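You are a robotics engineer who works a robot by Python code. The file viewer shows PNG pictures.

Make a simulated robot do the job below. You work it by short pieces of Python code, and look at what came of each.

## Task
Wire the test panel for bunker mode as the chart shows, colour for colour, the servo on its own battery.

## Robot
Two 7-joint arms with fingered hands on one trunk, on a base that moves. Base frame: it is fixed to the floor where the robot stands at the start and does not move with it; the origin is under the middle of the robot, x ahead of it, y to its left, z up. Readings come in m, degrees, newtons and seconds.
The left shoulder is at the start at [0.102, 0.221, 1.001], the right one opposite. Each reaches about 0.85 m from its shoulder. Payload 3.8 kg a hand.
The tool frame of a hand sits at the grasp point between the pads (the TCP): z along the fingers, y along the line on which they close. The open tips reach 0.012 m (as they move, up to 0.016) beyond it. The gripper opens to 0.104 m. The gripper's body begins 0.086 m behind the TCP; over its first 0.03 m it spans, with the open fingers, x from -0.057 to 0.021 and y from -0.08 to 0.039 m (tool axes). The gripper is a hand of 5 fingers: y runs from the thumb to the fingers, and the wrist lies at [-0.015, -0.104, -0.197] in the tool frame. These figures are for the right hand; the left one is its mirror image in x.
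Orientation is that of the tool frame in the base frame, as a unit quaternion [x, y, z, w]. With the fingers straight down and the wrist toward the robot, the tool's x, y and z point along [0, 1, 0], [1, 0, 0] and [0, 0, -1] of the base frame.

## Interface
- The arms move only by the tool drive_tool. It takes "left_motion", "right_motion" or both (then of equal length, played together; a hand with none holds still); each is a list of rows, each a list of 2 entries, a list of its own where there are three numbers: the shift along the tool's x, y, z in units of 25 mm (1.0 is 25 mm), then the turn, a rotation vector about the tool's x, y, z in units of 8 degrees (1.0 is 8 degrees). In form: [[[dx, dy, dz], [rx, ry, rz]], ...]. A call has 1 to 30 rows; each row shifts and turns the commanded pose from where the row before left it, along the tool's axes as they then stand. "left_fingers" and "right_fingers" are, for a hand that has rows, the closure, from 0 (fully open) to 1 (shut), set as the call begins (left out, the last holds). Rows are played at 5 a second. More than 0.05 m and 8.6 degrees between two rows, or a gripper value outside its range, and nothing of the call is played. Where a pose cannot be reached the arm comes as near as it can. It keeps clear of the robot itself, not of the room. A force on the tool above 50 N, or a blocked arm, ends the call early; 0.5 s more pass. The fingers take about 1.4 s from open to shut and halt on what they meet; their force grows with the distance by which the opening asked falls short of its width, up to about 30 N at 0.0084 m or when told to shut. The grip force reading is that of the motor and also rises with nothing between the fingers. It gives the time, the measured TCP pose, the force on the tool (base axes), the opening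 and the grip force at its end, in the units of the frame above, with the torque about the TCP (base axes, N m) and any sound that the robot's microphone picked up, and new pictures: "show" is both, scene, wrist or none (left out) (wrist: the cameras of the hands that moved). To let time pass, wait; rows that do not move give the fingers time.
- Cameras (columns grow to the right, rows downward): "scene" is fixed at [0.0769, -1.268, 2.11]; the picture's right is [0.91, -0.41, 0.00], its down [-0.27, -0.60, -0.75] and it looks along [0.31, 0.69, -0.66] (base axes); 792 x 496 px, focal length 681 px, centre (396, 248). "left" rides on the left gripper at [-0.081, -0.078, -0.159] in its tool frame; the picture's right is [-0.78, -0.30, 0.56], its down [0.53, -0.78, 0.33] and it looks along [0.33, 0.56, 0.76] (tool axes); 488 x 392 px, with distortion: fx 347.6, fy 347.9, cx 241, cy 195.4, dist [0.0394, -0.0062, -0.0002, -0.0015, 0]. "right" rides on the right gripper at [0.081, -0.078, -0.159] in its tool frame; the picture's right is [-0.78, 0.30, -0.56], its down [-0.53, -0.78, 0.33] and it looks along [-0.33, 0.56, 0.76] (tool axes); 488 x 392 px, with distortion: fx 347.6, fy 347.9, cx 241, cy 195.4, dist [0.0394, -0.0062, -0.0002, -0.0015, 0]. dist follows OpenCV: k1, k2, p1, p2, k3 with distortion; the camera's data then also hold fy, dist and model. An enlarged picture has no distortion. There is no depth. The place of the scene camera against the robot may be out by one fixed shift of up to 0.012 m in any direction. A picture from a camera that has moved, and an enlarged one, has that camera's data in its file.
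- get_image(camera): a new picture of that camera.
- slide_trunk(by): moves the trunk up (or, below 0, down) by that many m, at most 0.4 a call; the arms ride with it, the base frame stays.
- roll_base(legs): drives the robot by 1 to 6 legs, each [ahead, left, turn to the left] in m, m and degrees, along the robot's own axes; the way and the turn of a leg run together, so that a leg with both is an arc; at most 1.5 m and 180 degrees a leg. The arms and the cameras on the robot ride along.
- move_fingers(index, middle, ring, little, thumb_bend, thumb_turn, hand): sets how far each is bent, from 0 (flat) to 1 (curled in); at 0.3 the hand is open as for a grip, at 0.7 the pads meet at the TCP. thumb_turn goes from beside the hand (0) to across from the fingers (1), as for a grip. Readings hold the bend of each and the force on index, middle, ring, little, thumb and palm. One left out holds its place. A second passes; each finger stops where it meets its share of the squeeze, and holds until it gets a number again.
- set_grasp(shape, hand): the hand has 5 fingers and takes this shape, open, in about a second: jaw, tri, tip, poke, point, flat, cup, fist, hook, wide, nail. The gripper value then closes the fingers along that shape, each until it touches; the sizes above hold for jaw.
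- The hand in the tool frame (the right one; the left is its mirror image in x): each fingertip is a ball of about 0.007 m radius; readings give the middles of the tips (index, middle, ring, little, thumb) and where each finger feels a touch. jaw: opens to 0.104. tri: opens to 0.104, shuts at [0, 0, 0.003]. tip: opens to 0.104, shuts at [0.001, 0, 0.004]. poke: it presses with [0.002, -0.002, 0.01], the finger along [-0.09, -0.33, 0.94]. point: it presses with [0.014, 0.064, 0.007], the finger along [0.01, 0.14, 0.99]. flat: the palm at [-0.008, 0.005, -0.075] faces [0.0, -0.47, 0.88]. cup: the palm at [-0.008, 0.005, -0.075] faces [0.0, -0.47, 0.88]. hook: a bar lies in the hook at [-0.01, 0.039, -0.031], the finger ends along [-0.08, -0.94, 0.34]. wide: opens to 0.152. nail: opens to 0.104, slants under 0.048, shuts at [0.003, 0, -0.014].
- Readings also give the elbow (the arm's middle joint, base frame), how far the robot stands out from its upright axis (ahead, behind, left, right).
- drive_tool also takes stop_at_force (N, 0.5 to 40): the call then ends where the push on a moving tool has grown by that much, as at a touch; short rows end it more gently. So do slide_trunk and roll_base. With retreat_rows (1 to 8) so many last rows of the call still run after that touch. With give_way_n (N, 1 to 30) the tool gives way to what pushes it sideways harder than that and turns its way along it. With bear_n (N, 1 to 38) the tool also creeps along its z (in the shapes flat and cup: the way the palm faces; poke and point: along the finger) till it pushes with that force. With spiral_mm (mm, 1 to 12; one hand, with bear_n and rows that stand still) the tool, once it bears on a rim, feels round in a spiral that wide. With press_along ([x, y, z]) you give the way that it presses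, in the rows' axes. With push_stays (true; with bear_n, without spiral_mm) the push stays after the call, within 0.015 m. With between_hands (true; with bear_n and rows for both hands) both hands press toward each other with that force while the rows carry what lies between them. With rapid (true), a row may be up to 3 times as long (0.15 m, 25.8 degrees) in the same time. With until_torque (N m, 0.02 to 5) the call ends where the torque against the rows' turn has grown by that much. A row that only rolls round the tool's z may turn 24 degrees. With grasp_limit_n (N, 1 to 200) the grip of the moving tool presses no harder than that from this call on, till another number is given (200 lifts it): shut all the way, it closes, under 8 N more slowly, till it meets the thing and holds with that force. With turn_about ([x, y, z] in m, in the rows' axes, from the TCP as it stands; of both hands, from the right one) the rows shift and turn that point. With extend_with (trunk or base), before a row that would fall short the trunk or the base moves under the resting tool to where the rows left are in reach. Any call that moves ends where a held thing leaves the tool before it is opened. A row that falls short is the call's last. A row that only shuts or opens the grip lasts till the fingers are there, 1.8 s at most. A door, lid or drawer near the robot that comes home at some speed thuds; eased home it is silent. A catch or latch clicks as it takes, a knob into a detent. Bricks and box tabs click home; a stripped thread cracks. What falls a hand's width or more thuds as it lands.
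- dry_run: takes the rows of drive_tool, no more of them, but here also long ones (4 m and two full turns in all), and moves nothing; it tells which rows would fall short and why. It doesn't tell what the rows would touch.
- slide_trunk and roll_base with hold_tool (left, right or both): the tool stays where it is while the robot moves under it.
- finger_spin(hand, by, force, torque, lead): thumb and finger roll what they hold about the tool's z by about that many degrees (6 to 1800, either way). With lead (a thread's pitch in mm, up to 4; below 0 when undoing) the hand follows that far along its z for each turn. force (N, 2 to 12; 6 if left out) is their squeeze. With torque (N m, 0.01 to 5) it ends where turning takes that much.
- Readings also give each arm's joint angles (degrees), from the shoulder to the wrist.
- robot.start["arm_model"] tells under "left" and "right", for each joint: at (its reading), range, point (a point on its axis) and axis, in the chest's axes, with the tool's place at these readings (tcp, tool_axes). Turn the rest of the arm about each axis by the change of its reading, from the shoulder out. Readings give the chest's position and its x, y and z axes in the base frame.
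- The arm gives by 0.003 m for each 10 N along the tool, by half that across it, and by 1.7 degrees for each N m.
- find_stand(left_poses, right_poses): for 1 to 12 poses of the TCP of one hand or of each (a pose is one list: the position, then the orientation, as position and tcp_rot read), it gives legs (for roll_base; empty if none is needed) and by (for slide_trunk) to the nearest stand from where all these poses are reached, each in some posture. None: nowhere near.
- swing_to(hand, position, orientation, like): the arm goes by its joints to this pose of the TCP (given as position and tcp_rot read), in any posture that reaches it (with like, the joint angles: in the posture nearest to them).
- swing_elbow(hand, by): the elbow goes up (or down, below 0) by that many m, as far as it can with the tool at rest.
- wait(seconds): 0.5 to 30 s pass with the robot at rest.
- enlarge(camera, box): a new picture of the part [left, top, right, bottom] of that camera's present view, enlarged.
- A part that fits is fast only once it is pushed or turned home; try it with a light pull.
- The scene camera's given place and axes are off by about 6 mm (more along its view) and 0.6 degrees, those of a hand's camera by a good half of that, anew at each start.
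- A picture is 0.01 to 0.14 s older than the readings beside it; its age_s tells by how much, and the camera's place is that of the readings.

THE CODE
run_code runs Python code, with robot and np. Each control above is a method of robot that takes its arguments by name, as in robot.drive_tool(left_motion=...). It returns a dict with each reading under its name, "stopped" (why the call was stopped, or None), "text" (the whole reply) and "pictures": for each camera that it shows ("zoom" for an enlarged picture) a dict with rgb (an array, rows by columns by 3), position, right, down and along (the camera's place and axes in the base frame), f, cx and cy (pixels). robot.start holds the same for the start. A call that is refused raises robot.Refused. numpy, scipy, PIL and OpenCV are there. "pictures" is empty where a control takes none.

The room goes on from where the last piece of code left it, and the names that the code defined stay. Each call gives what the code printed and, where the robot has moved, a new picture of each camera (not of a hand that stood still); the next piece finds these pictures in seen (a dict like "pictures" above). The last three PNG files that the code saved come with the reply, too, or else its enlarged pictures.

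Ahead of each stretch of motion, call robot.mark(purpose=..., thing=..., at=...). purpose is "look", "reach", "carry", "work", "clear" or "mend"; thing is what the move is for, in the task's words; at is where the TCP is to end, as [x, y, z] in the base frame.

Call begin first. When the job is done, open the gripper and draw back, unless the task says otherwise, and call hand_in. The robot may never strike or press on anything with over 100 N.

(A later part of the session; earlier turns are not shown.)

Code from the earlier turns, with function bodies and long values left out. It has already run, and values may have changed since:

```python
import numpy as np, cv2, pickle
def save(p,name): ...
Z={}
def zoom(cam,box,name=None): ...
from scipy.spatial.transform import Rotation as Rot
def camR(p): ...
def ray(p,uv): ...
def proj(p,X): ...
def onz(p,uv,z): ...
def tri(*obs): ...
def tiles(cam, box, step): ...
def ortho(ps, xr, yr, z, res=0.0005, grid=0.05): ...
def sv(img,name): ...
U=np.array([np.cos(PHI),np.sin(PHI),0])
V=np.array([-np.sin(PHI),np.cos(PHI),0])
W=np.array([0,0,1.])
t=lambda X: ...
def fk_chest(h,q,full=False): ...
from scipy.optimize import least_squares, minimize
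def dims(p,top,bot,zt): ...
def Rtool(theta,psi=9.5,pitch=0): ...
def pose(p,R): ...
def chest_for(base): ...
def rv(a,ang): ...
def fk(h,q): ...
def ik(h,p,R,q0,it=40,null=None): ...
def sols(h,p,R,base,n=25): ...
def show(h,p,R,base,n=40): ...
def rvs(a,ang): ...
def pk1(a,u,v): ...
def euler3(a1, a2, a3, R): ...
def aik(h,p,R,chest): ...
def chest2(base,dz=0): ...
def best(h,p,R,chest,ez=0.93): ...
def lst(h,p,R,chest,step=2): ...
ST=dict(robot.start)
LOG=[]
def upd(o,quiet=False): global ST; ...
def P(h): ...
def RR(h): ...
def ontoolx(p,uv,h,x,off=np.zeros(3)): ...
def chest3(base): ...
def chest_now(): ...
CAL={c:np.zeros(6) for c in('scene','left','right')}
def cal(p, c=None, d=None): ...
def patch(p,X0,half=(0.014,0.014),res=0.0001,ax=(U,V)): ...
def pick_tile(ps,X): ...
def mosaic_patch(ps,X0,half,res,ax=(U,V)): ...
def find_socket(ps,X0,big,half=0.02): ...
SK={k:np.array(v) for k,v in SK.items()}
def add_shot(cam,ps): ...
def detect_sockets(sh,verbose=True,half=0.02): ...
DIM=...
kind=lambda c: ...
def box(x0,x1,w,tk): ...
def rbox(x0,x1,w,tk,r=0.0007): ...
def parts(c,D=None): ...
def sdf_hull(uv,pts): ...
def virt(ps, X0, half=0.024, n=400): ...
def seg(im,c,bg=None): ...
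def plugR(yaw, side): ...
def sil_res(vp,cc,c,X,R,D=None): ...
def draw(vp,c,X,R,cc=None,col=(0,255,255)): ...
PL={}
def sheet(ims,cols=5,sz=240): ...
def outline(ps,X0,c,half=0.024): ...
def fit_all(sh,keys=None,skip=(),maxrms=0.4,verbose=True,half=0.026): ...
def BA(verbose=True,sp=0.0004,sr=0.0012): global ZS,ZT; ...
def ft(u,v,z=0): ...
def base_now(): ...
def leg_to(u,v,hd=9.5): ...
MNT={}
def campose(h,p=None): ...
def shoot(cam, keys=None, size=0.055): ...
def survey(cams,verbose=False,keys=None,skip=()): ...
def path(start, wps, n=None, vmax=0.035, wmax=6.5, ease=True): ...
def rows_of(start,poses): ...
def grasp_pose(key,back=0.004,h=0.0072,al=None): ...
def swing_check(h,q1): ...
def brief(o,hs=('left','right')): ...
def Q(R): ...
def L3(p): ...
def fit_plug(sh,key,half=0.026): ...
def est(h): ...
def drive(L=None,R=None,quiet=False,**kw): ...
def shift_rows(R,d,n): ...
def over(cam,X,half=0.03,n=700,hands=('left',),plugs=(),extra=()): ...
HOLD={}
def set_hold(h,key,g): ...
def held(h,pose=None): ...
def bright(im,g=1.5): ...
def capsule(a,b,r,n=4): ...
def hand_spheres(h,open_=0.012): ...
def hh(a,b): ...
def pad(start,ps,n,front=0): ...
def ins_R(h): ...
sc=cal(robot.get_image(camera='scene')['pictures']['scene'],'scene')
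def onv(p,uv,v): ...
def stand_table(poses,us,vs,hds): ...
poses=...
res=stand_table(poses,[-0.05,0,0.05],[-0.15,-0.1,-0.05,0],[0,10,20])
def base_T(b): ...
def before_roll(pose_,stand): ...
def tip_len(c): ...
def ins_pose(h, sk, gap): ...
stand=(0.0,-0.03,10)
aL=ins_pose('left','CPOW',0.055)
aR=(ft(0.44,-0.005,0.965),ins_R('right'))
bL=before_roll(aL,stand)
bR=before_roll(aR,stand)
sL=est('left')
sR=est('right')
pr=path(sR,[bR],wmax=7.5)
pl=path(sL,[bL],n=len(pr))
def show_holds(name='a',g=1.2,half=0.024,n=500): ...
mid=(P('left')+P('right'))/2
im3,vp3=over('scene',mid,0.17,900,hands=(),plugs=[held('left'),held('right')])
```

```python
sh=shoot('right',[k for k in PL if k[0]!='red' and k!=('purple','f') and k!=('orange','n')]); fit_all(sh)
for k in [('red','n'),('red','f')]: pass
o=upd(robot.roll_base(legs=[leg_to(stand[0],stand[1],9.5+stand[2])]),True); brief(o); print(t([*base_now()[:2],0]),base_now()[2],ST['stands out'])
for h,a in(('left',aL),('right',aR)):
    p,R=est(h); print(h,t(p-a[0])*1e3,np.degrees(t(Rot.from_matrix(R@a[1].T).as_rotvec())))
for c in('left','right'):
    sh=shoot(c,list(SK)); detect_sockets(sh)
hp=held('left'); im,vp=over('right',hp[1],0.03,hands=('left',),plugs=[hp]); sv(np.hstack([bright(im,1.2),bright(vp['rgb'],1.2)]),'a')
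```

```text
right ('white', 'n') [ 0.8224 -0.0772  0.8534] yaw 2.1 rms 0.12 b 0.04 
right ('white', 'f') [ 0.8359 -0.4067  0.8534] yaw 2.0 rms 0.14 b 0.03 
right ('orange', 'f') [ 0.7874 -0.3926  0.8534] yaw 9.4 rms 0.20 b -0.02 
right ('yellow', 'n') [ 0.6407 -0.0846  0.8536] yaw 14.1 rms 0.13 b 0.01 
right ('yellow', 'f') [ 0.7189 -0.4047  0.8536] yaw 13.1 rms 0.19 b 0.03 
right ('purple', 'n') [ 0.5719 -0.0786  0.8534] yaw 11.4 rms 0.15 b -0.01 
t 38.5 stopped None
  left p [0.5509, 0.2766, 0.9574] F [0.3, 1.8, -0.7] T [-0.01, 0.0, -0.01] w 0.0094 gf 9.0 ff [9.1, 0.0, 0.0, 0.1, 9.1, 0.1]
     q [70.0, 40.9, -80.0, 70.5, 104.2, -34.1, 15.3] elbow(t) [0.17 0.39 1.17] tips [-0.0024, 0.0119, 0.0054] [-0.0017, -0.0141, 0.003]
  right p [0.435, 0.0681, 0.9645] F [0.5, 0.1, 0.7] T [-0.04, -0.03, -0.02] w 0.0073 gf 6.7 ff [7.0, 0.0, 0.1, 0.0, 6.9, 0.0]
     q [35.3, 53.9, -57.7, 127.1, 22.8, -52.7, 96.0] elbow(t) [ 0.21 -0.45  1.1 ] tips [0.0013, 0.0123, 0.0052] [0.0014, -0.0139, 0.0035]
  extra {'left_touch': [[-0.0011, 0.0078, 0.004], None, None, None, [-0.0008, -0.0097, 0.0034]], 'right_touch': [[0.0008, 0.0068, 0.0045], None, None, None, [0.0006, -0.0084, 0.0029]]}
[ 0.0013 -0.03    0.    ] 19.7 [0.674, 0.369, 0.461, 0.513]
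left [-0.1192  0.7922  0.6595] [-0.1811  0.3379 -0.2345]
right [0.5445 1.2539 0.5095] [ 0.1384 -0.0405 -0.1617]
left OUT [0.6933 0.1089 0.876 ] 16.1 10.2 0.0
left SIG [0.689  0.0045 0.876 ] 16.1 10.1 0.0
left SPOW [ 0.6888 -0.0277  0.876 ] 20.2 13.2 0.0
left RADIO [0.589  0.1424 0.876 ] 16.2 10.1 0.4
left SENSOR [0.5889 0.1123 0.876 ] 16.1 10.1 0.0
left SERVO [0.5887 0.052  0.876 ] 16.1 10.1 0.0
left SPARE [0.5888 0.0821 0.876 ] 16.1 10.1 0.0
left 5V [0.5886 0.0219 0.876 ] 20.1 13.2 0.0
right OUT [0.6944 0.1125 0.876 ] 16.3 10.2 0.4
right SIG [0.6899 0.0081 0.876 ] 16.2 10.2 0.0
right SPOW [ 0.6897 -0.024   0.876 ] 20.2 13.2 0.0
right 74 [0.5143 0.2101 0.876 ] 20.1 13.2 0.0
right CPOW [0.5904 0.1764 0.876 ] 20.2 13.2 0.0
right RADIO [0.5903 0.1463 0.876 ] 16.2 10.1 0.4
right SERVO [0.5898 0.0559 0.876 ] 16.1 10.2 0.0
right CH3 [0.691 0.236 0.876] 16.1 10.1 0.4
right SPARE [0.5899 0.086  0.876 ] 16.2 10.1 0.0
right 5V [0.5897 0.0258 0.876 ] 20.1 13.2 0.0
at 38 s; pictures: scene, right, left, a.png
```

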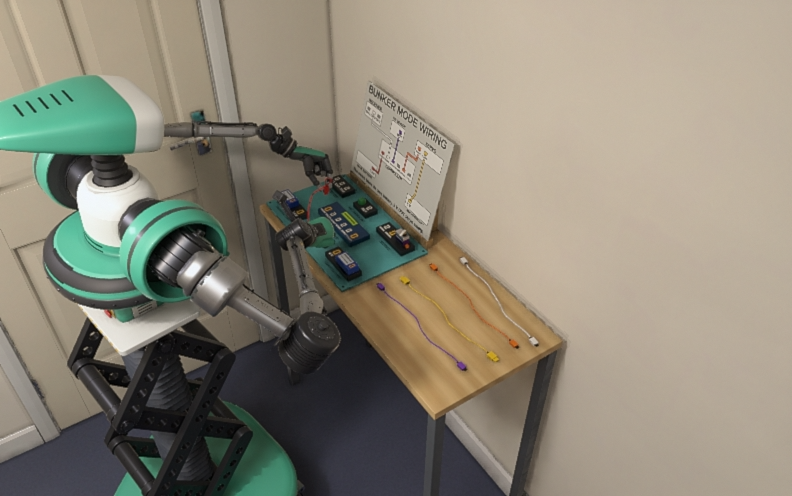

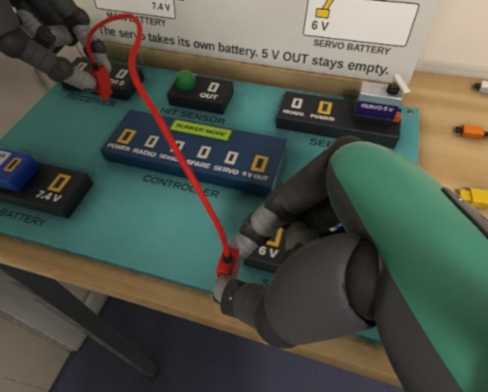

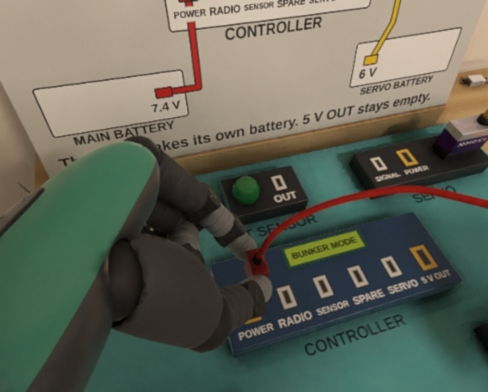

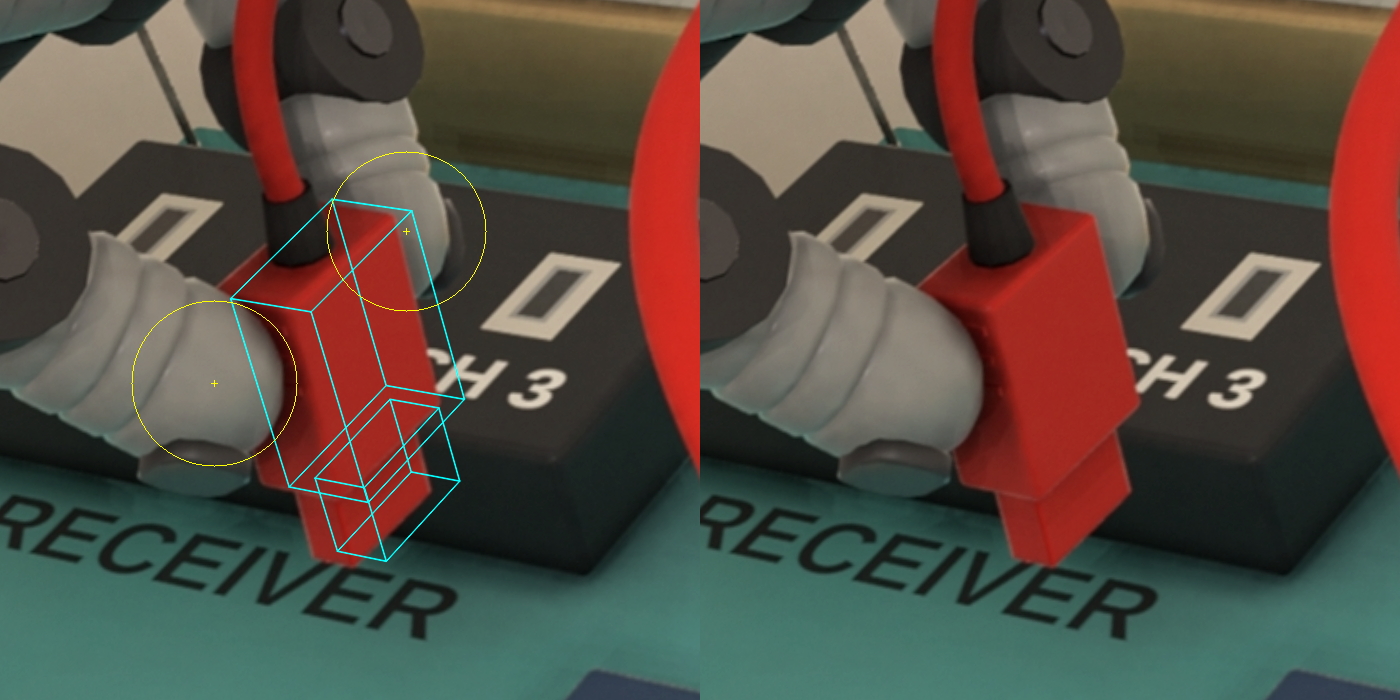

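```python
BA(sp=0.0007,sr=0.0015)
def locate(cam,sh=None,keys=None):
    # camera correction of this shot from the sockets (and plugs) seen in it
    if sh is None:
        sh=shoot(cam,keys or list(SK)); 
        if sh is None: return CAL[cam].copy(),None
        detect_sockets(sh,False)
    p=sh['ps'][0]; o=np.array(p['position']); R=Rot.from_matrix(camR(p)).as_matrix()
    if not sh['obs']: return CAL[cam].copy(),sh
    L=np.array([SK[k] if k in SK else PL[k][0] for k in sh['obs']]); n=np.array(list(sh['obs'].values())); sg=np.array([0.0001 if k in SK else 0.0003 for k in sh['obs']])
    def f(e):
        d=CAL[cam]+e; c=(L-(o+R.T@d[:3]))@(Rot.from_rotvec(d[3:]).as_matrix()@R).T
        return np.r_[((c[:,:2]-n*c[:,2:])/sg[:,None]).ravel(),e[:3]/0.0011,e[3:]/0.0017]
    r=least_squares(f,np.zeros(6),x_scale=1e-3,loss='soft_l1',f_scale=2.5)
    print(cam,'located on',len(L),'marks: shift',(t(R.T@r.x[:3])*1e3).round(1),'turn',np.degrees(r.x[3:]).round(2),'rms',np.sqrt(np.mean(r.fun[:-6]**2)).round(2))
    return CAL[cam]+r.x,sh
def hand_from(h,z,d):
    # true tool pose from a located camera
    q=cal(z,h,d); Rn=Rot.from_rotvec(CAL[h][3:]).as_matrix().T@camR(q); on=q['position']-Rn.T@CAL[h][:3]
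    R=Rn.T@MNT[h][1]; return on-R@MNT[h][0],R
def zoom_at(cam,X,half):
    base=robot.get_image(camera=cam)['pictures'][cam]; base['cam']=cam; pc=cal(base); h,w=base['rgb'].shape[:2]
    c=camR(pc)@(X-pc['position'])
    if c[2]<0.03 or np.abs(c[:2]/c[2]).max()>0.95: return None
    u,v=proj(pc,X)[0]
    if not(0<u<w and 0<v<h): return None
    bh=int(min(h,max(2.3*half*base['f']/c[2],h/6))); bw=int(bh*w/h); x0=int(np.clip(u-bw/2,0,w-bw)); y0=int(np.clip(v-bh/2,0,h-bh))
    z=robot.enlarge(camera=cam,box=[x0,y0,x0+bw,y0+bh])['pictures']['zoom']; z['cam']=cam; return z
def edge_samples(c,X,R,eye,occ):
    D=DIM[kind(c)]; e=R.T@(eye-X); out=[]
    bx=[(np.array([-D['L']/2,-D['w']/2,-D['t']/2])+0.00015,np.array([D['L']/2,D['w']/2,D['t']/2])-0.00015),(np.array([D['L']/2,-D['tw']/2,-D['tt']/2]),np.array([D['L']/2+D['tl'],D['tw']/2,D['tt']/2]))]
    for bi,(lo,hi) in enumerate(bx):
        for k in range(3):
            i,j=[a for a in range(3) if a!=k]
            for si in(0,1):
                for sj in(0,1):
                    ci=(lo,hi)[si][i]; cj=(lo,hi)[sj][j]; vi=(e[i]-ci)*(2*si-1)>0; vj=(e[j]-cj)*(2*sj-1)>0
                    if not(vi or vj) or (bi==1 and i==0 and si==0): continue
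                    for s in np.arange(lo[k]+0.0009,hi[k]-0.0008,0.0007):
                        q=np.zeros(3); q[k]=s;q[i]=ci;q[j]=cj; dirn=np.eye(3)[k]
                        if bi==1:
                            d=e-q; t0=(bx[0][0]-0.0004-q)/d; t1=(bx[0][1]+0.0004-q)/d
                            if np.minimum(t0,t1).max()<np.maximum(t0,t1).min() and np.maximum(t0,t1).min()>0: continue
                        out.append(np.r_[q,dirn,vi and vj,bi])
    S=np.array(out); Pw=X+S[:,:3]@R.T; d=eye-Pw; d/=np.linalg.norm(d,axis=1)[:,None]
    C,r=occ; C=np.vstack([C,X+np.outer([-0.0115,-0.014,-0.017,-0.02,-0.024,-0.028],R[:,0])]); r=np.r_[r,0.0033,0.003,0.0028,0.003,0.004,0.005]
    v=C[None]-Pw[:,None]; al=np.clip((v*d[:,None]).sum(2),0,None); ds=np.linalg.norm(v-al[...,None]*d[:,None],axis=2)
    return S[~(ds<r[None]).any(1)]
def finger_occ(h,pose_):
    p,R=pose_; ti=np.array([0,0.012,0.0045]); tt=np.array([0,-0.0135,0.003])
    S=capsule(ti,(0,0.03,-0.025),0.0072,8)+capsule(tt,(0,-0.027,-0.012),0.0085,6)+capsule((0,-0.027,-0.012),(0,-0.03,-0.048),0.011,6)
    return p+np.array([s[0] for s in S])@R.T,np.array([s[1] for s in S])
from scipy.ndimage import map_coordinates
def edge_fit(c,X,R,vps,occ,ranges=(2.0,1.4,0.9,0.6,0.45),sp=0.002,sr=3.0,offs=None):
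    X0,R0=X.copy(),R.copy(); x=np.zeros(6); G=[cv2.GaussianBlur(v['rgb'].astype(np.float32),(0,0),1.3) for v in vps]
    G=[np.sqrt(g+4) for g in G]
    un=lambda x:(X0+x[:3]*1e-3,Rot.from_rotvec(np.radians(x[3:])).as_matrix()@R0)
    for rg in ranges:
        X,R=un(x); M=[]
        for vp,g in zip(vps,G):
            S=edge_samples(c,X,R,vp['position'],occ); a=proj(vp,X+S[:,:3]@R.T); b=proj(vp,X+(S[:,:3]+0.001*S[:,3:6])@R.T)
            tg=b-a; ln=np.linalg.norm(tg,axis=1); tg/=ln[:,None]; nr=np.c_[-tg[:,1],tg[:,0]]; s=np.arange(-rg*1.5,rg*1.5+1e-6,vp['mm']/2)/vp['mm']; pr=0
            for k in(-3,0,3):
                pts=a[:,None]+k*tg[:,None]+s[None,:,None]*nr[:,None]-0.5
                pr=pr+np.stack([map_coordinates(g[...,ch],[pts[...,1],pts[...,0]],order=1,mode='nearest') for ch in range(3)],-1)/3
            gr=np.linalg.norm(np.gradient(pr,axis=1),axis=2)*2/vp['mm']; sc=np.sqrt(gr)*np.exp(-0.5*(s*vp['mm']/rg)**2); k=sc.argmax(1)
            for _ in range(6):
                kk=np.clip(k[:,None]+[-1,0,1],0,len(s)-1); k=kk[np.arange(len(k)),np.take_along_axis(gr,kk,1).argmax(1)]
            st_=gr[np.arange(len(k)),k]; w=np.clip((st_-1.0)/4,0,1)*np.where(S[:,6]>0,0.6,1)*np.clip(ln*vp['mm']*1.3,0.3,1)
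            M.append((vp,S,a+s[k][:,None]*nr,nr,np.sqrt(w)))
        def f(x):
            X,R=un(x)
            return np.concatenate([((proj(vp,X+S[:,:3]@R.T)-q)*nr).sum(1)*vp['mm']*w/0.25 for vp,S,q,nr,w in M]+[x[:3]*1e-3/sp,x[3:]/sr])
        r=least_squares(f,x,loss='soft_l1' if rg>1 else 'cauchy',f_scale=1.0); x=r.x
    X,R=un(x); ims=[]
    for vp,S,q,nr,w in M:
        im=bright(vp['rgb'],1.25); uv=proj(vp,X+S[:,:3]@R.T)
        for a,b,ww in zip(uv,q,w):
            cv2.circle(im,(int(a[0]),int(a[1])),1,(0,255,255),-1)
            if ww>0.4: im[int(np.clip(b[1],0,len(im)-1)),int(np.clip(b[0],0,len(im)-1))]=(255,255,0)
        ims.append(im)
    return X,R,ims,np.median(np.abs(r.fun[:-6]))*0.25
def measure(h,cams=('left','right'),update=True,name='a',sp=0.002,sr=3.0,half=0.023,ranges=(2.0,1.4,0.9,0.6,0.45)):
    global TRUE
    c,X,R=held(h); vps=[]; D={}; Zs={}
    for cam in cams:
        z=zoom_at(cam,X+R[:,0]*0.003,half)
        if z is None: print(cam,'does not see it'); continue
        D[cam],_=locate(cam); Zs[cam]=z
    pose_=hand_from(h,Zs[h],D[h]); c,X,R=held(h,pose_)
    vps=[virt([cal(Zs[cam],cam,D[cam])],X+R[:,0]*0.003,half,560) for cam in Zs]
    X2,R2,ims,e=edge_fit(c,X,R,vps,finger_occ(h,pose_),sp=sp,sr=sr,ranges=ranges)
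    print('hold change (table axes) mm',(t(X2-X)*1e3).round(2),'deg',np.degrees(t(Rot.from_matrix(R2@R.T).as_rotvec())).round(1),'med err %.2f'%e)
    if update: HOLD[h].update(p=pose_[1].T@(X2-pose_[0]),R=pose_[1].T@R2)
    TRUE[h]=pose_; sv(np.hstack(ims),name); return X2,R2,vps
TRUE={}
def report(h,sk):
    c,X,R=held(h,TRUE[h]); tip=X+R[:,0]*tip_len(c); w=R[:,1]*np.sign(R[:,1]@U)
    print('tip-socket (u,v,z) mm',(t(tip-SK[sk])*1e3).round(2),'axis lean (u,v) deg',np.degrees(t(R[:,0])[:2]).round(1),'yaw %.1f'%np.degrees(w@V),'hand vs reading',(t(TRUE[h][0]-est(h)[0])*1e3).round(1))
H0={h:dict(HOLD[h]) for h in HOLD}
X2,R2,vps=measure('left'); report('left','CPOW'); print(HOLD['left'])
```

```text
scene [ -4.3   5.6 -12.3] [-0.23 -0.35  0.03] sd [2.3 1.4 2.1]
left [ 0.5 -3.2  0.7] [ 0.12  0.23 -0.01] sd [0.8 1.5 1.2]
right [-1.8 -2.1  0.8] [ 0.16 -0.12 -0.1 ] sd [0.9 1.5 1.2]
ZS 0.8768 (0.5) ZT 0.8501 (0.5) xy sd [1.9 0.8 1.9 0.7]
rms [0.3, 0.3, 0.2, 0.3, 0.3, 0.3, 0.4, 0.4, 0.7, 0.2, 0.3, 0.3, 0.4, 0.2, 0.3]
shot err mm [0.3 0.3 1.2 0.2 0.5 0.1 1.  0.3 0.3 0.3 0.7 0.6 0.7]
left located on 8 marks: shift [ 0.   0.6 -0.4] turn [-0.02  0.03 -0.  ] rms 0.26
right located on 10 marks: shift [-0.2 -0.7 -0.8] turn [-0.02 -0.01  0.06] rms 0.25
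hold change (table axes) mm [-1.2   0.37  0.42] deg [ 0.3  2.4 -1.2] med err 0.10
tip-socket (u,v,z) mm [-2.43  1.01 54.64] axis lean (u,v) deg [-2.7  0.1] yaw -1.4 hand vs reading [ 0.1  0.1 -0.7]
{'c': 'red', 'p': array([-0.0002, -0.0012,  0.0087]), 'R': array([[ 0.6193, -0.0093,  0.7851],
       [-0.0421, -0.9989,  0.0214],
       [ 0.784 , -0.0463, -0.619 ]])}
at 38 s; pictures: a.png
```

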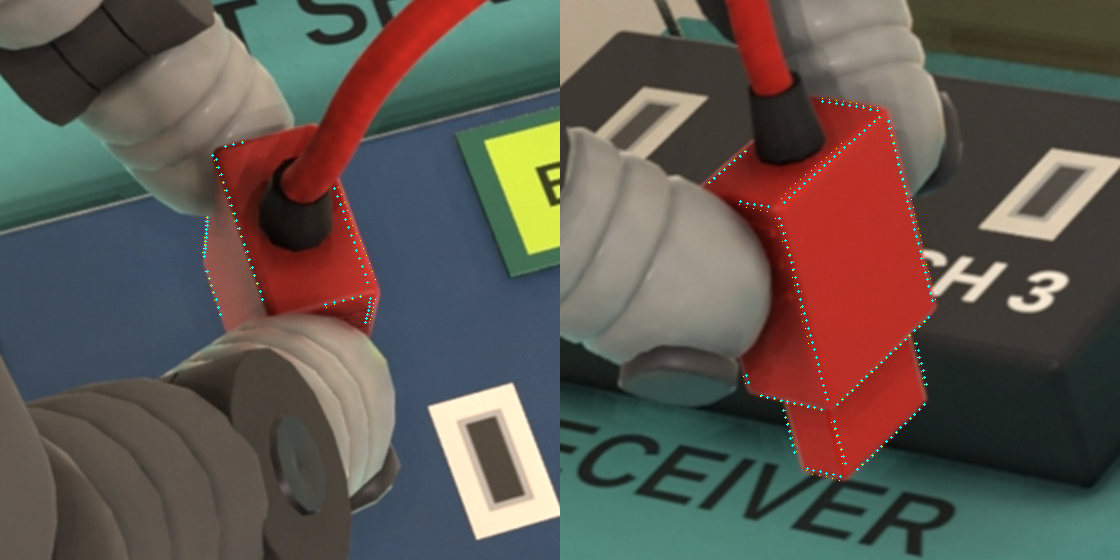

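```python
DIM['big'].update(w=0.016,t=0.009,L=0.020,tt=0.0052,tw=0.012,tl=0.008); DIM['small'].update(w=0.013,t=0.008,L=0.020)
X2,R2,vps=measure('left',ranges=(0.9,0.6,0.45)); report('left','CPOW')
g=ins_pose('left','CPOW',0.003)
ps=path(TRUE['left'],[g],vmax=0.016)
o=drive(L=rows_of(TRUE['left'],ps))
X2,R2,vps=measure('left',ranges=(1.2,0.9,0.6,0.45)); report('left','CPOW')
```

```text
left located on 8 marks: shift [ 0.   0.6 -0.4] turn [-0.02  0.03 -0.  ] rms 0.26
right located on 10 marks: shift [-0.2 -0.7 -0.8] turn [-0.02 -0.01  0.06] rms 0.25
hold change (table axes) mm [-0.38 -0.13  0.43] deg [-0.7  0.   0.8] med err 0.07
tip-socket (u,v,z) mm [-2.83  0.67 54.97] axis lean (u,v) deg [-2.8 -0.6] yaw -0.7 hand vs reading [ 0.1  0.1 -0.7]
t 40.0 stopped None
  left p [0.5531, 0.2746, 0.9058] F [0.0, 0.5, -0.7] T [-0.02, 0.01, 0.01] w 0.0095 gf 9.3 ff [9.4, 0.0, 0.1, 0.1, 9.5, 0.1]
     q [63.2, 38.1, -77.5, 66.0, 105.0, -28.5, 7.6] elbow(t) [0.17 0.38 1.14] tips [-0.0025, 0.0107, 0.0053] [-0.0005, -0.0138, 0.0026]
  extra {'left_touch': [[-0.0017, 0.007, 0.0039], None, None, None, [0.0003, -0.0089, 0.0029]], 'right_touch': [[0.0012, 0.0069, 0.0047], None, None, None, [0.0014, -0.0082, 0.0034]], "left joints allow a turn about the tool's z of": [40.0, 0.0]}
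left located on 8 marks: shift [-0.3 -0.3 -0.3] turn [0.02 0.02 0.05] rms 0.19
right located on 8 marks: shift [-0.4  0.5  0.3] turn [ 0.04 -0.02  0.06] rms 0.3
hold change (table axes) mm [-0.13  0.07  0.13] deg [ 0.2 -4.9 -7. ] med err 0.08
tip-socket (u,v,z) mm [ 1.24 -1.17  3.71] axis lean (u,v) deg [ 4.9 -0.2] yaw -7.1 hand vs reading [-0.4 -0.5 -0.6]
at 40 s; pictures: scene, left, a.png
```

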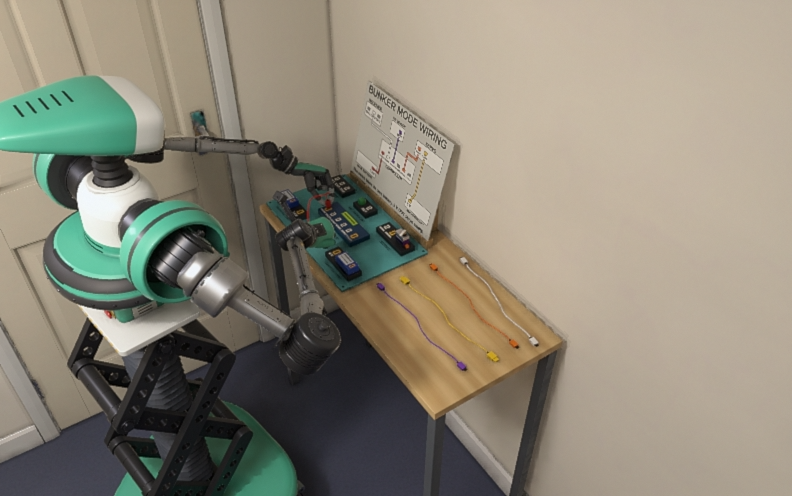

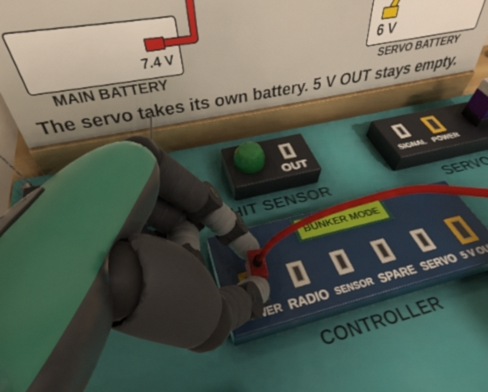

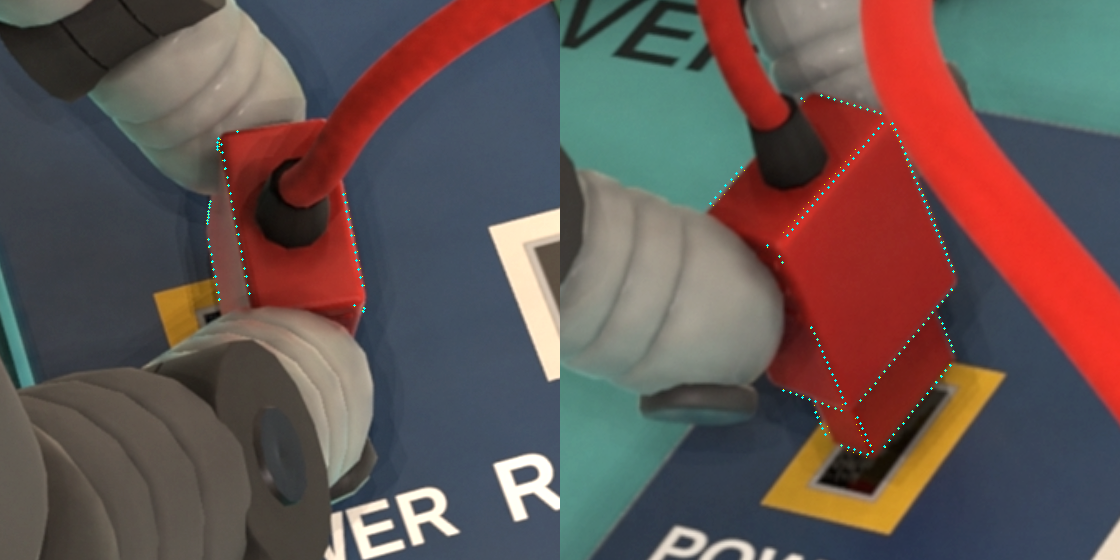

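```python
X2,R2,vps=measure('left',ranges=(0.9,0.6,0.45),sr=6); report('left','CPOW')
g=ins_pose('left','CPOW',0.002)
ps=path(TRUE['left'],[g],n=3,ease=False)
o=drive(L=rows_of(TRUE['left'],ps))
X2,R2,vps=measure('left',ranges=(1.2,0.9,0.6,0.45),sr=6); report('left','CPOW')
```

```text
left located on 8 marks: shift [-0.3 -0.3 -0.3] turn [0.02 0.02 0.05] rms 0.19
right located on 8 marks: shift [-0.4  0.6  0.3] turn [ 0.04 -0.02  0.06] rms 0.3
hold change (table axes) mm [ 0.01 -0.   -0.01] deg [ 0.  -0.1  0.1] med err 0.08
tip-socket (u,v,z) mm [ 1.28 -1.17  3.71] axis lean (u,v) deg [ 5.  -0.1] yaw -7.0 hand vs reading [-0.4 -0.5 -0.5]
t 41.3 stopped None
  left p [0.5542, 0.2757, 0.9042] F [0.0, -0.3, 0.1] T [-0.01, 0.03, -0.02] w 0.0101 gf 9.0 ff [9.1, 0.0, 0.0, 0.1, 9.1, 0.0]
     q [69.3, 39.0, -87.1, 68.9, 96.7, -25.7, 28.6] elbow(t) [0.18 0.39 1.16] tips [-0.0006, 0.0126, 0.0038] [-0.0005, -0.0138, 0.0026]
  extra {'left_touch': [[-0.0011, 0.007, 0.0042], None, None, None, [-0.0004, -0.0096, 0.0028]], 'right_touch': [[0.0007, 0.0071, 0.005], None, None, None, [0.0009, -0.0075, 0.003]], "left joints allow a turn about the tool's z of": [0.0, -90.0]}
left located on 7 marks: shift [ 0.  -0.9 -1.7] turn [ 0.03  0.01 -0.03] rms 0.28
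right located on 7 marks: shift [-0.5  0.5  0.3] turn [ 0.03 -0.02  0.06] rms 0.26
hold change (table axes) mm [0.2  0.15 0.18] deg [0.6 0.7 2.2] med err 0.09
tip-socket (u,v,z) mm [ 0.66 -0.05  2.12] axis lean (u,v) deg [-0.6  0.6] yaw 2.2 hand vs reading [-0.3 -0.9 -1.6]
at 41 s; pictures: scene, left, a.png
```

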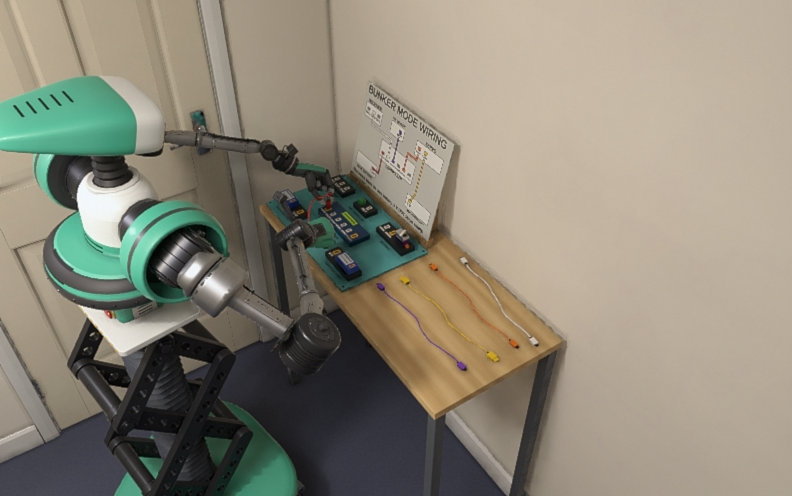

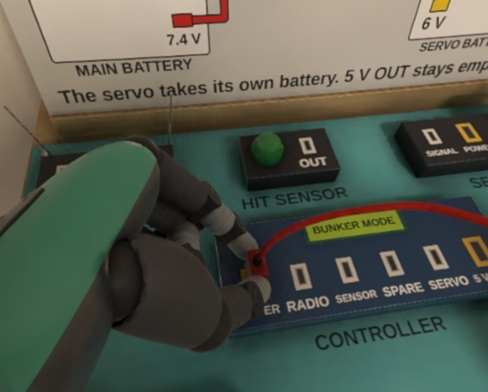

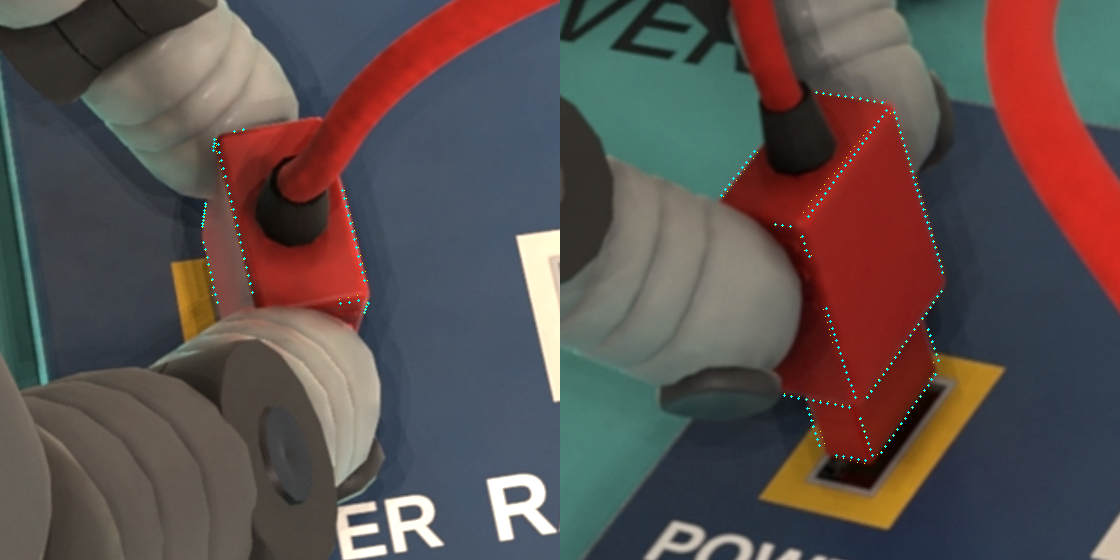

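```python
robot.mark(purpose='work',thing='red plug into controller POWER',at=L3(ins_pose('left','CPOW',-0.008)[0]))
g=ins_pose('left','CPOW',0.001); g2=ins_pose('left','CPOW',-0.0095)
ps=[g]+path(g,[g2],n=11,ease=False)
o=drive(L=rows_of(TRUE['left'],ps),stop_at_force=5)
X2,R2,vps=measure('left',ranges=(1.5,1.2,0.9,0.6,0.45),sr=6); report('left','CPOW')
```

```text
t 43.1 stopped stopped in row 7 (left hand): the force on the tool changed by as much as was asked; the commanded pose now lies on the row's line, as far along as the tool got
  left p [0.554, 0.2752, 0.9016] F [0.5, -0.5, 0.9] T [-0.01, -0.07, -0.05] w 0.0082 gf 19.8 ff [20.1, 0.0, 0.0, 0.0, 19.5, 0.0]
     q [67.2, 38.2, -84.0, 66.8, 101.0, -27.4, 20.7] elbow(t) [0.18 0.38 1.16] tips [-0.0017, 0.0126, 0.0049] [-0.001, -0.0124, 0.0023]
  extra {'left_touch': [[-0.0012, 0.0081, 0.004], None, None, None, [-0.0005, -0.0075, 0.0024]], 'right_touch': [[0.0014, 0.0071, 0.0047], None, None, None, [0.0012, -0.0079, 0.003]], "left joints allow a turn about the tool's z of": [0.0, 0.0], 'stopped in row 7 (left hand)': "the force on the tool changed by as much as was asked; the commanded pose now lies on the row's line, as far along as the tool got"}
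left located on 8 marks: shift [-0.7 -0.  -0.1] turn [0.09 0.06 0.07] rms 0.92
right located on 8 marks: shift [-0.3  0.6  0.3] turn [ 0.04 -0.04  0.05] rms 0.3
hold change (table axes) mm [ 0.63 -0.25  0.06] deg [0.4 5.3 2.8] med err 0.09
tip-socket (u,v,z) mm [-0.84  0.16 -0.33] axis lean (u,v) deg [-5.4  0.7] yaw 2.8 hand vs reading [-1.   0.1 -0.5]
at 43 s; pictures: scene, a.png
```

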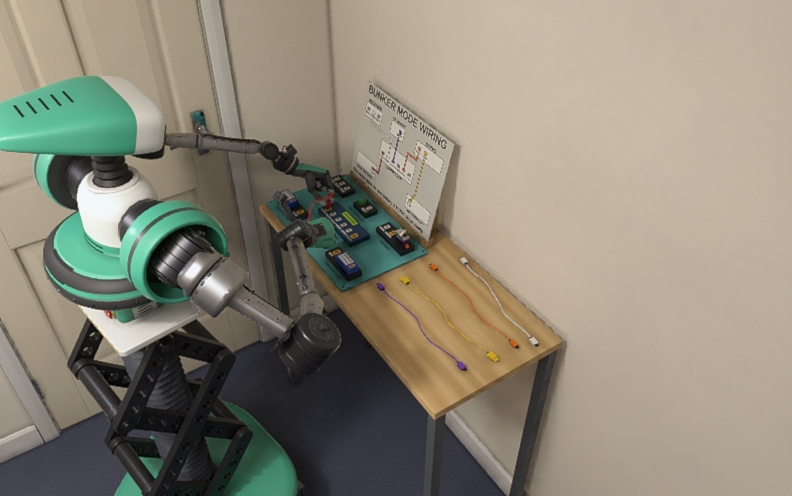

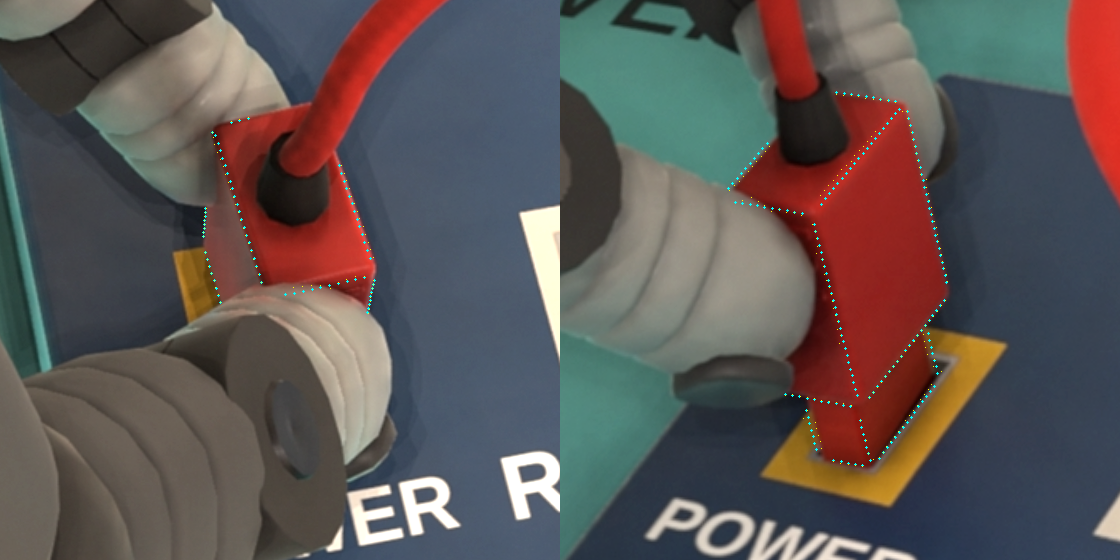

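```python
g=ins_pose('left','CPOW',0.0); g2=ins_pose('left','CPOW',-0.0095)
ps=path(TRUE['left'],[g],n=3,ease=False)+path(g,[g2],n=10,ease=False)
o=drive(L=rows_of(TRUE['left'],ps),stop_at_force=9)
X2,R2,vps=measure('left',ranges=(1.5,1.2,0.9,0.6,0.45),sr=6); report('left','CPOW')
```

```text
t 46.1 stopped None
  left p [0.5516, 0.2774, 0.8981] F [1.5, 0.6, 8.2] T [-0.03, -0.04, -0.04] w 0.0091 gf 20.2 ff [22.0, 0.1, 0.0, 0.1, 20.2, 0.0]
     q [61.0, 38.7, -76.9, 66.4, 107.3, -25.1, 6.2] elbow(t) [0.16 0.38 1.13] tips [-0.0006, 0.0112, 0.0045] [-0.0015, -0.0127, 0.0016]
  extra {'left_touch': [[-0.0012, 0.0077, 0.0042], None, None, None, [-0.0009, -0.0079, 0.0019]], 'right_touch': [[0.0004, 0.0076, 0.0064], None, None, None, [0.0007, -0.0081, 0.0032]], "left joints allow a turn about the tool's z of": [0.0, 0.0]}
left located on 8 marks: shift [-0.7 -0.4 -0.6] turn [ 0.02  0.06 -0.01] rms 0.24
right located on 8 marks: shift [ 0.3 -0.4 -1. ] turn [ 0.02 -0.05  0.06] rms 0.26
hold change (table axes) mm [-1.39 -0.95  1.64] deg [-8.9  5.6  0.7] med err 0.09
tip-socket (u,v,z) mm [-3.13 -2.93 -1.81] axis lean (u,v) deg [-5.2 -9.7] yaw 0.5 hand vs reading [-0.6 -0.5 -0.8]
at 46 s; pictures: scene, left, a.png
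```

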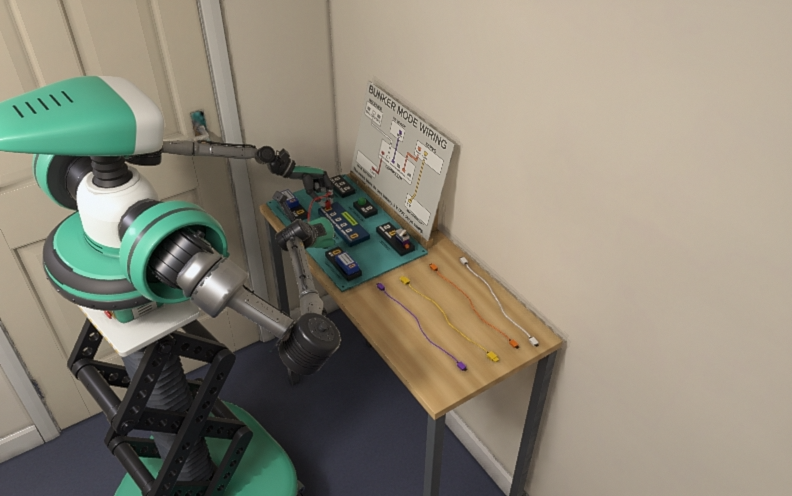

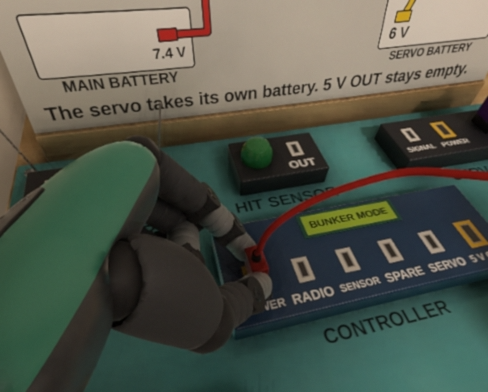

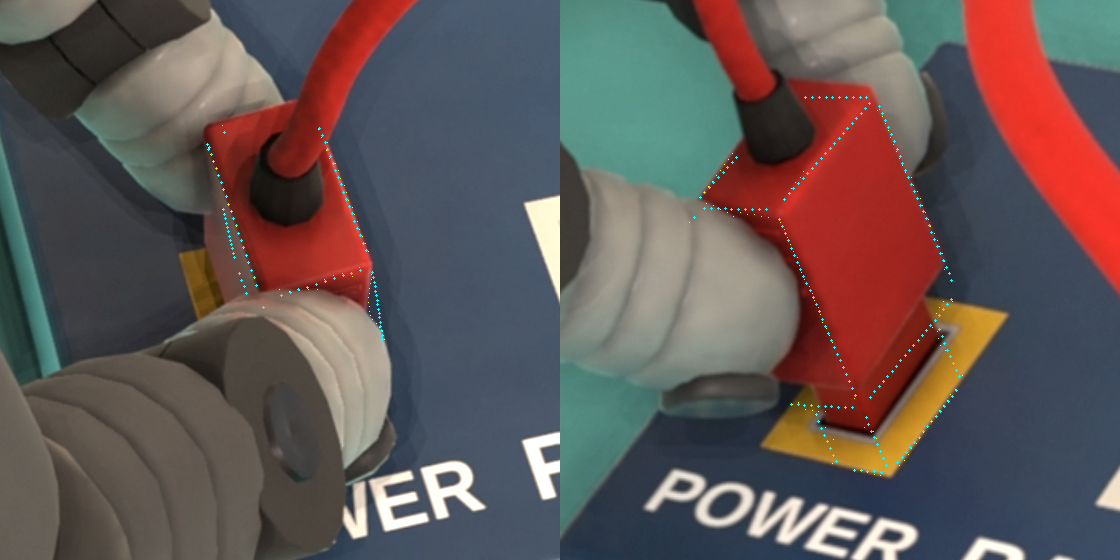

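```python
_es=edge_samples
def edge_samples(c,X,R,eye,occ):
    S=_es(c,X,R,eye,occ); Pw=X+S[:,:3]@R.T
    return S[Pw[:,2]>ZS+0.0003] if X[2]>ZS-0.003 and X[2]<ZS+0.03 and t(X)[1]>-0.06 else S
def edge_score(c,X,R,vps,GR,occ):
    tot=0
    for vp,(gx,gy) in zip(vps,GR):
        S=edge_samples(c,X,R,vp['position'],occ); a=proj(vp,X+S[:,:3]@R.T); b=proj(vp,X+(S[:,:3]+0.001*S[:,3:6])@R.T)
        tg=b-a; ln=np.linalg.norm(tg,axis=1); tg/=ln[:,None]; n=len(gx); i=np.clip(a[:,1].astype(int),0,n-1); j=np.clip(a[:,0].astype(int),0,n-1)
        gn=np.linalg.norm(-gx[i,j]*tg[:,1:]+gy[i,j]*tg[:,:1],axis=1); gt=np.linalg.norm(gx[i,j]*tg[:,:1]+gy[i,j]*tg[:,1:],axis=1)
        tot+=((np.clip((gn-gt)/vp['mm'],0,4)-0.8)*np.clip(ln*vp['mm'],0.2,1)).sum()
    return tot
def grads(vps,s=2.0):
    out=[]
    for v in vps:
        g=np.sqrt(cv2.GaussianBlur(v['rgb'].astype(np.float32),(0,0),s)+4); out.append((np.gradient(g,axis=1),np.gradient(g,axis=0)))
    return out
def multi_fit(c,X,R,vps,occ,n=14,sp=0.0015,sr=5.0):
    GR=grads(vps); res=[]; r_=np.random.RandomState(1)
    for i in range(n):
        if i>=n*0.6 and res: _,Xb,Rb,_,_=max(res,key=lambda a:a[0]); k=0.5
        else: Xb,Rb,k=X,R,(0 if i==0 else 1)
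        Xi=Xb+r_.randn(3)*sp*k; Ri=Rot.from_rotvec(np.radians(r_.randn(3)*sr*k)).as_matrix()@Rb
        try: X2,R2,ims,e=edge_fit(c,Xi,Ri,vps,occ,ranges=(1.5,0.9,0.6,0.4),sp=0.004,sr=10)
        except Exception as ex: continue
        res.append((edge_score(c,X2,R2,vps,GR,occ),X2,R2,ims,e))
    res.sort(key=lambda a:-a[0]); print('scores',[int(a[0]) for a in res]); return res[0][1:]
def measure(h,cams=('left','right'),update=True,name='a',half=0.023,n=8,sp=0.0012,sr=4.0,guess=None):
    c,X,R=held(h); vps=[]; D={}; Zs={}
    for cam in cams:
        z=zoom_at(cam,X+R[:,0]*0.003,half)
        if z is None: print(cam,'does not see it'); continue
        D[cam],_=locate(cam); Zs[cam]=z
    pose_=hand_from(h,Zs[h],D[h]); c,X,R=held(h,pose_)
    vps=[virt([cal(Zs[cam],cam,D[cam])],X+R[:,0]*0.003,half,560) for cam in Zs]
    Xg,Rg=guess or (X,R)
    X2,R2,ims,e=multi_fit(c,Xg,Rg,vps,finger_occ(h,pose_),n,sp,sr)
    print('hold change (table axes) mm',(t(X2-X)*1e3).round(2),'deg',np.degrees(t(Rot.from_matrix(R2@R.T).as_rotvec())).round(1),'med err %.2f'%e)
    if update: HOLD[h].update(p=pose_[1].T@(X2-pose_[0]),R=pose_[1].T@R2)
    TRUE[h]=pose_; sv(np.hstack(ims),name); return X2,R2,vps
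import time; t0=time.time()
Rg=rv(U,np.radians(-7))@np.array([-W,-U,np.cross(-W,-U)]).T
X2,R2,vps=measure('left',guess=(SK['CPOW']+W*0.0155+V*0.0015,Rg),n=12); report('left','CPOW'); print(time.time()-t0)
print('hand vs commanded',t(TRUE['left'][0]-g2[0])*1e3,np.degrees(t(Rot.from_matrix(TRUE['left'][1]@g2[1].T).as_rotvec())))
print(HOLD['left']); print(LOG[-1].keys())
```

```text
left located on 8 marks: shift [-0.7 -0.4 -0.6] turn [ 0.02  0.06 -0.01] rms 0.28
right located on 8 marks: shift [ 0.3 -0.4 -1. ] turn [ 0.02 -0.05  0.06] rms 0.28
scores [379, 376, 376, 375, 375, 375, 374, 374, 373, 247, 161, 86]
hold change (table axes) mm [1.13 1.14 0.51] deg [ 5.8 -6.8  1.4] med err 0.07
tip-socket (u,v,z) mm [ 0.2  -0.   -1.62] axis lean (u,v) deg [ 1.8 -4. ] yaw 2.1 hand vs reading [-0.6 -0.5 -0.9]
31.596601724624634
hand vs commanded [-0.1567  1.146   5.5975] [-0.8242 -0.3507  0.1813]
{'c': 'red', 'p': array([-0.0021, -0.001 ,  0.0064]), 'R': array([[ 0.5817, -0.0145,  0.8133],
       [-0.0348, -0.9994,  0.0071],
       [ 0.8127, -0.0324, -0.5818]])}
dict_keys(['stopped', 'text', 'clock', 'left_position', 'left_tcp_rot', 'left_ft_force', 'left_ft_torque', 'left_gripper_width', 'left_finger_force', 'left_shape', 'left_bend', 'left_finger forces', 'left_fingertips', 'left_touch', 'left_joint angles', 'left_elbow', 'right_position', 'right_tcp_rot', 'right_ft_force', 'right_ft_torque', 'right_gripper_width', 'right_finger_force', 'right_shape', 'right_bend', 'right_finger forces', 'right_fingertips', 'right_touch', 'right_joint angles', 'right_elbow', "left joints allow a turn about the tool's z of", 'trunk travel left (down, up)', 'robot x, y, heading', 'stands out', 'chest position', 'chest axes'])
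at 46 s; pictures: a.png
```

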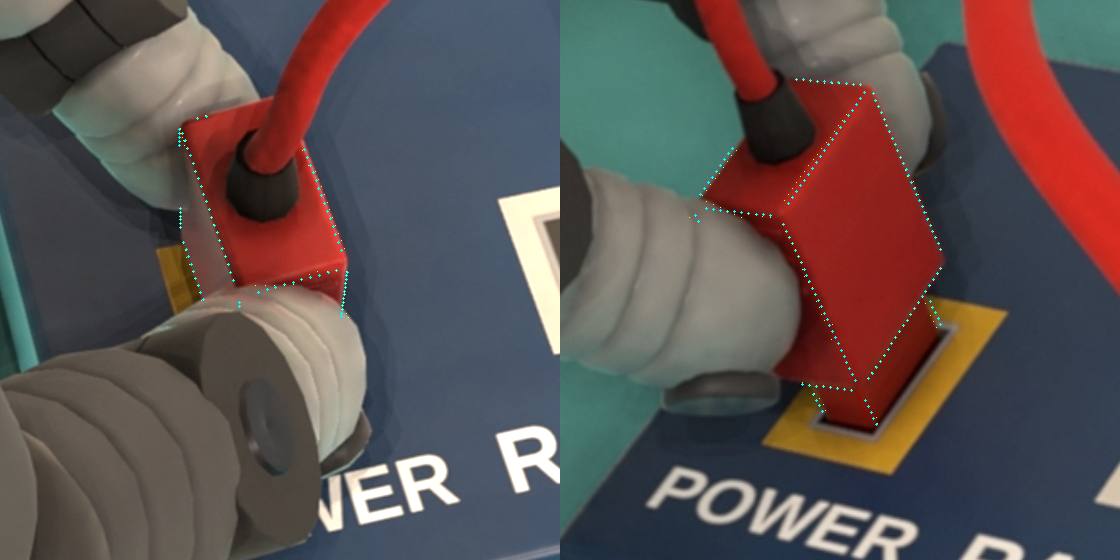

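```python
R=TRUE['left'][1]
rows=shift_rows(R,-V*0.002-W*0.002,4)+shift_rows(R,-W*0.004,5)
o=drive(L=rows,stop_at_force=12,grasp_limit_n=30)
def upright(h,sk,depth):
    w=U if HOLD[h]['R'][1,1]>0 else -U; return SK[sk]+W*(tip_len(HOLD[h]['c'])-depth),np.array([-W,w,np.cross(-W,w)]).T
X2,R2,vps=measure('left',n=6,guess=upright('left','CPOW',0.004),sp=0.002,sr=2); report('left','CPOW')
```

```text
t 48.4 stopped None
  left p [0.5514, 0.2765, 0.8946] F [1.2, 2.1, 12.7] T [-0.02, -0.02, -0.03] w 0.0089 gf 29.9 ff [30.7, 0.0, 0.1, 0.0, 30.0, 0.0]
     q [60.6, 38.3, -76.6, 65.9, 107.3, -24.7, 5.8] elbow(t) [0.17 0.38 1.13] tips [-0.001, 0.0117, 0.0043] [-0.0019, -0.0117, 0.0015]
  extra {'left_touch': [[-0.0014, 0.0098, 0.0036], None, None, None, [-0.001, -0.0077, 0.0014]], 'right_touch': [[0.0012, 0.0077, 0.005], None, None, None, [-0.0003, -0.0079, 0.003]], "left joints allow a turn about the tool's z of": [0.0, 0.0]}
left located on 8 marks: shift [ 0.  -0.7 -0.6] turn [-0.02 -0.04 -0.  ] rms 0.32
right located on 9 marks: shift [ 0.4 -0.1 -0.6] turn [ 0.01 -0.06  0.1 ] rms 0.28
scores [383, 381, 381, 381, 365, 68]
hold change (table axes) mm [ 0.86 -0.03  0.49] deg [3.2 2.7 0.2] med err 0.09
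tip-socket (u,v,z) mm [ 0.23  0.02 -3.98] axis lean (u,v) deg [-0.7 -0.8] yaw 2.5 hand vs reading [ 0.  -1.  -0.6]
at 49 s; pictures: scene, left, a.png
```

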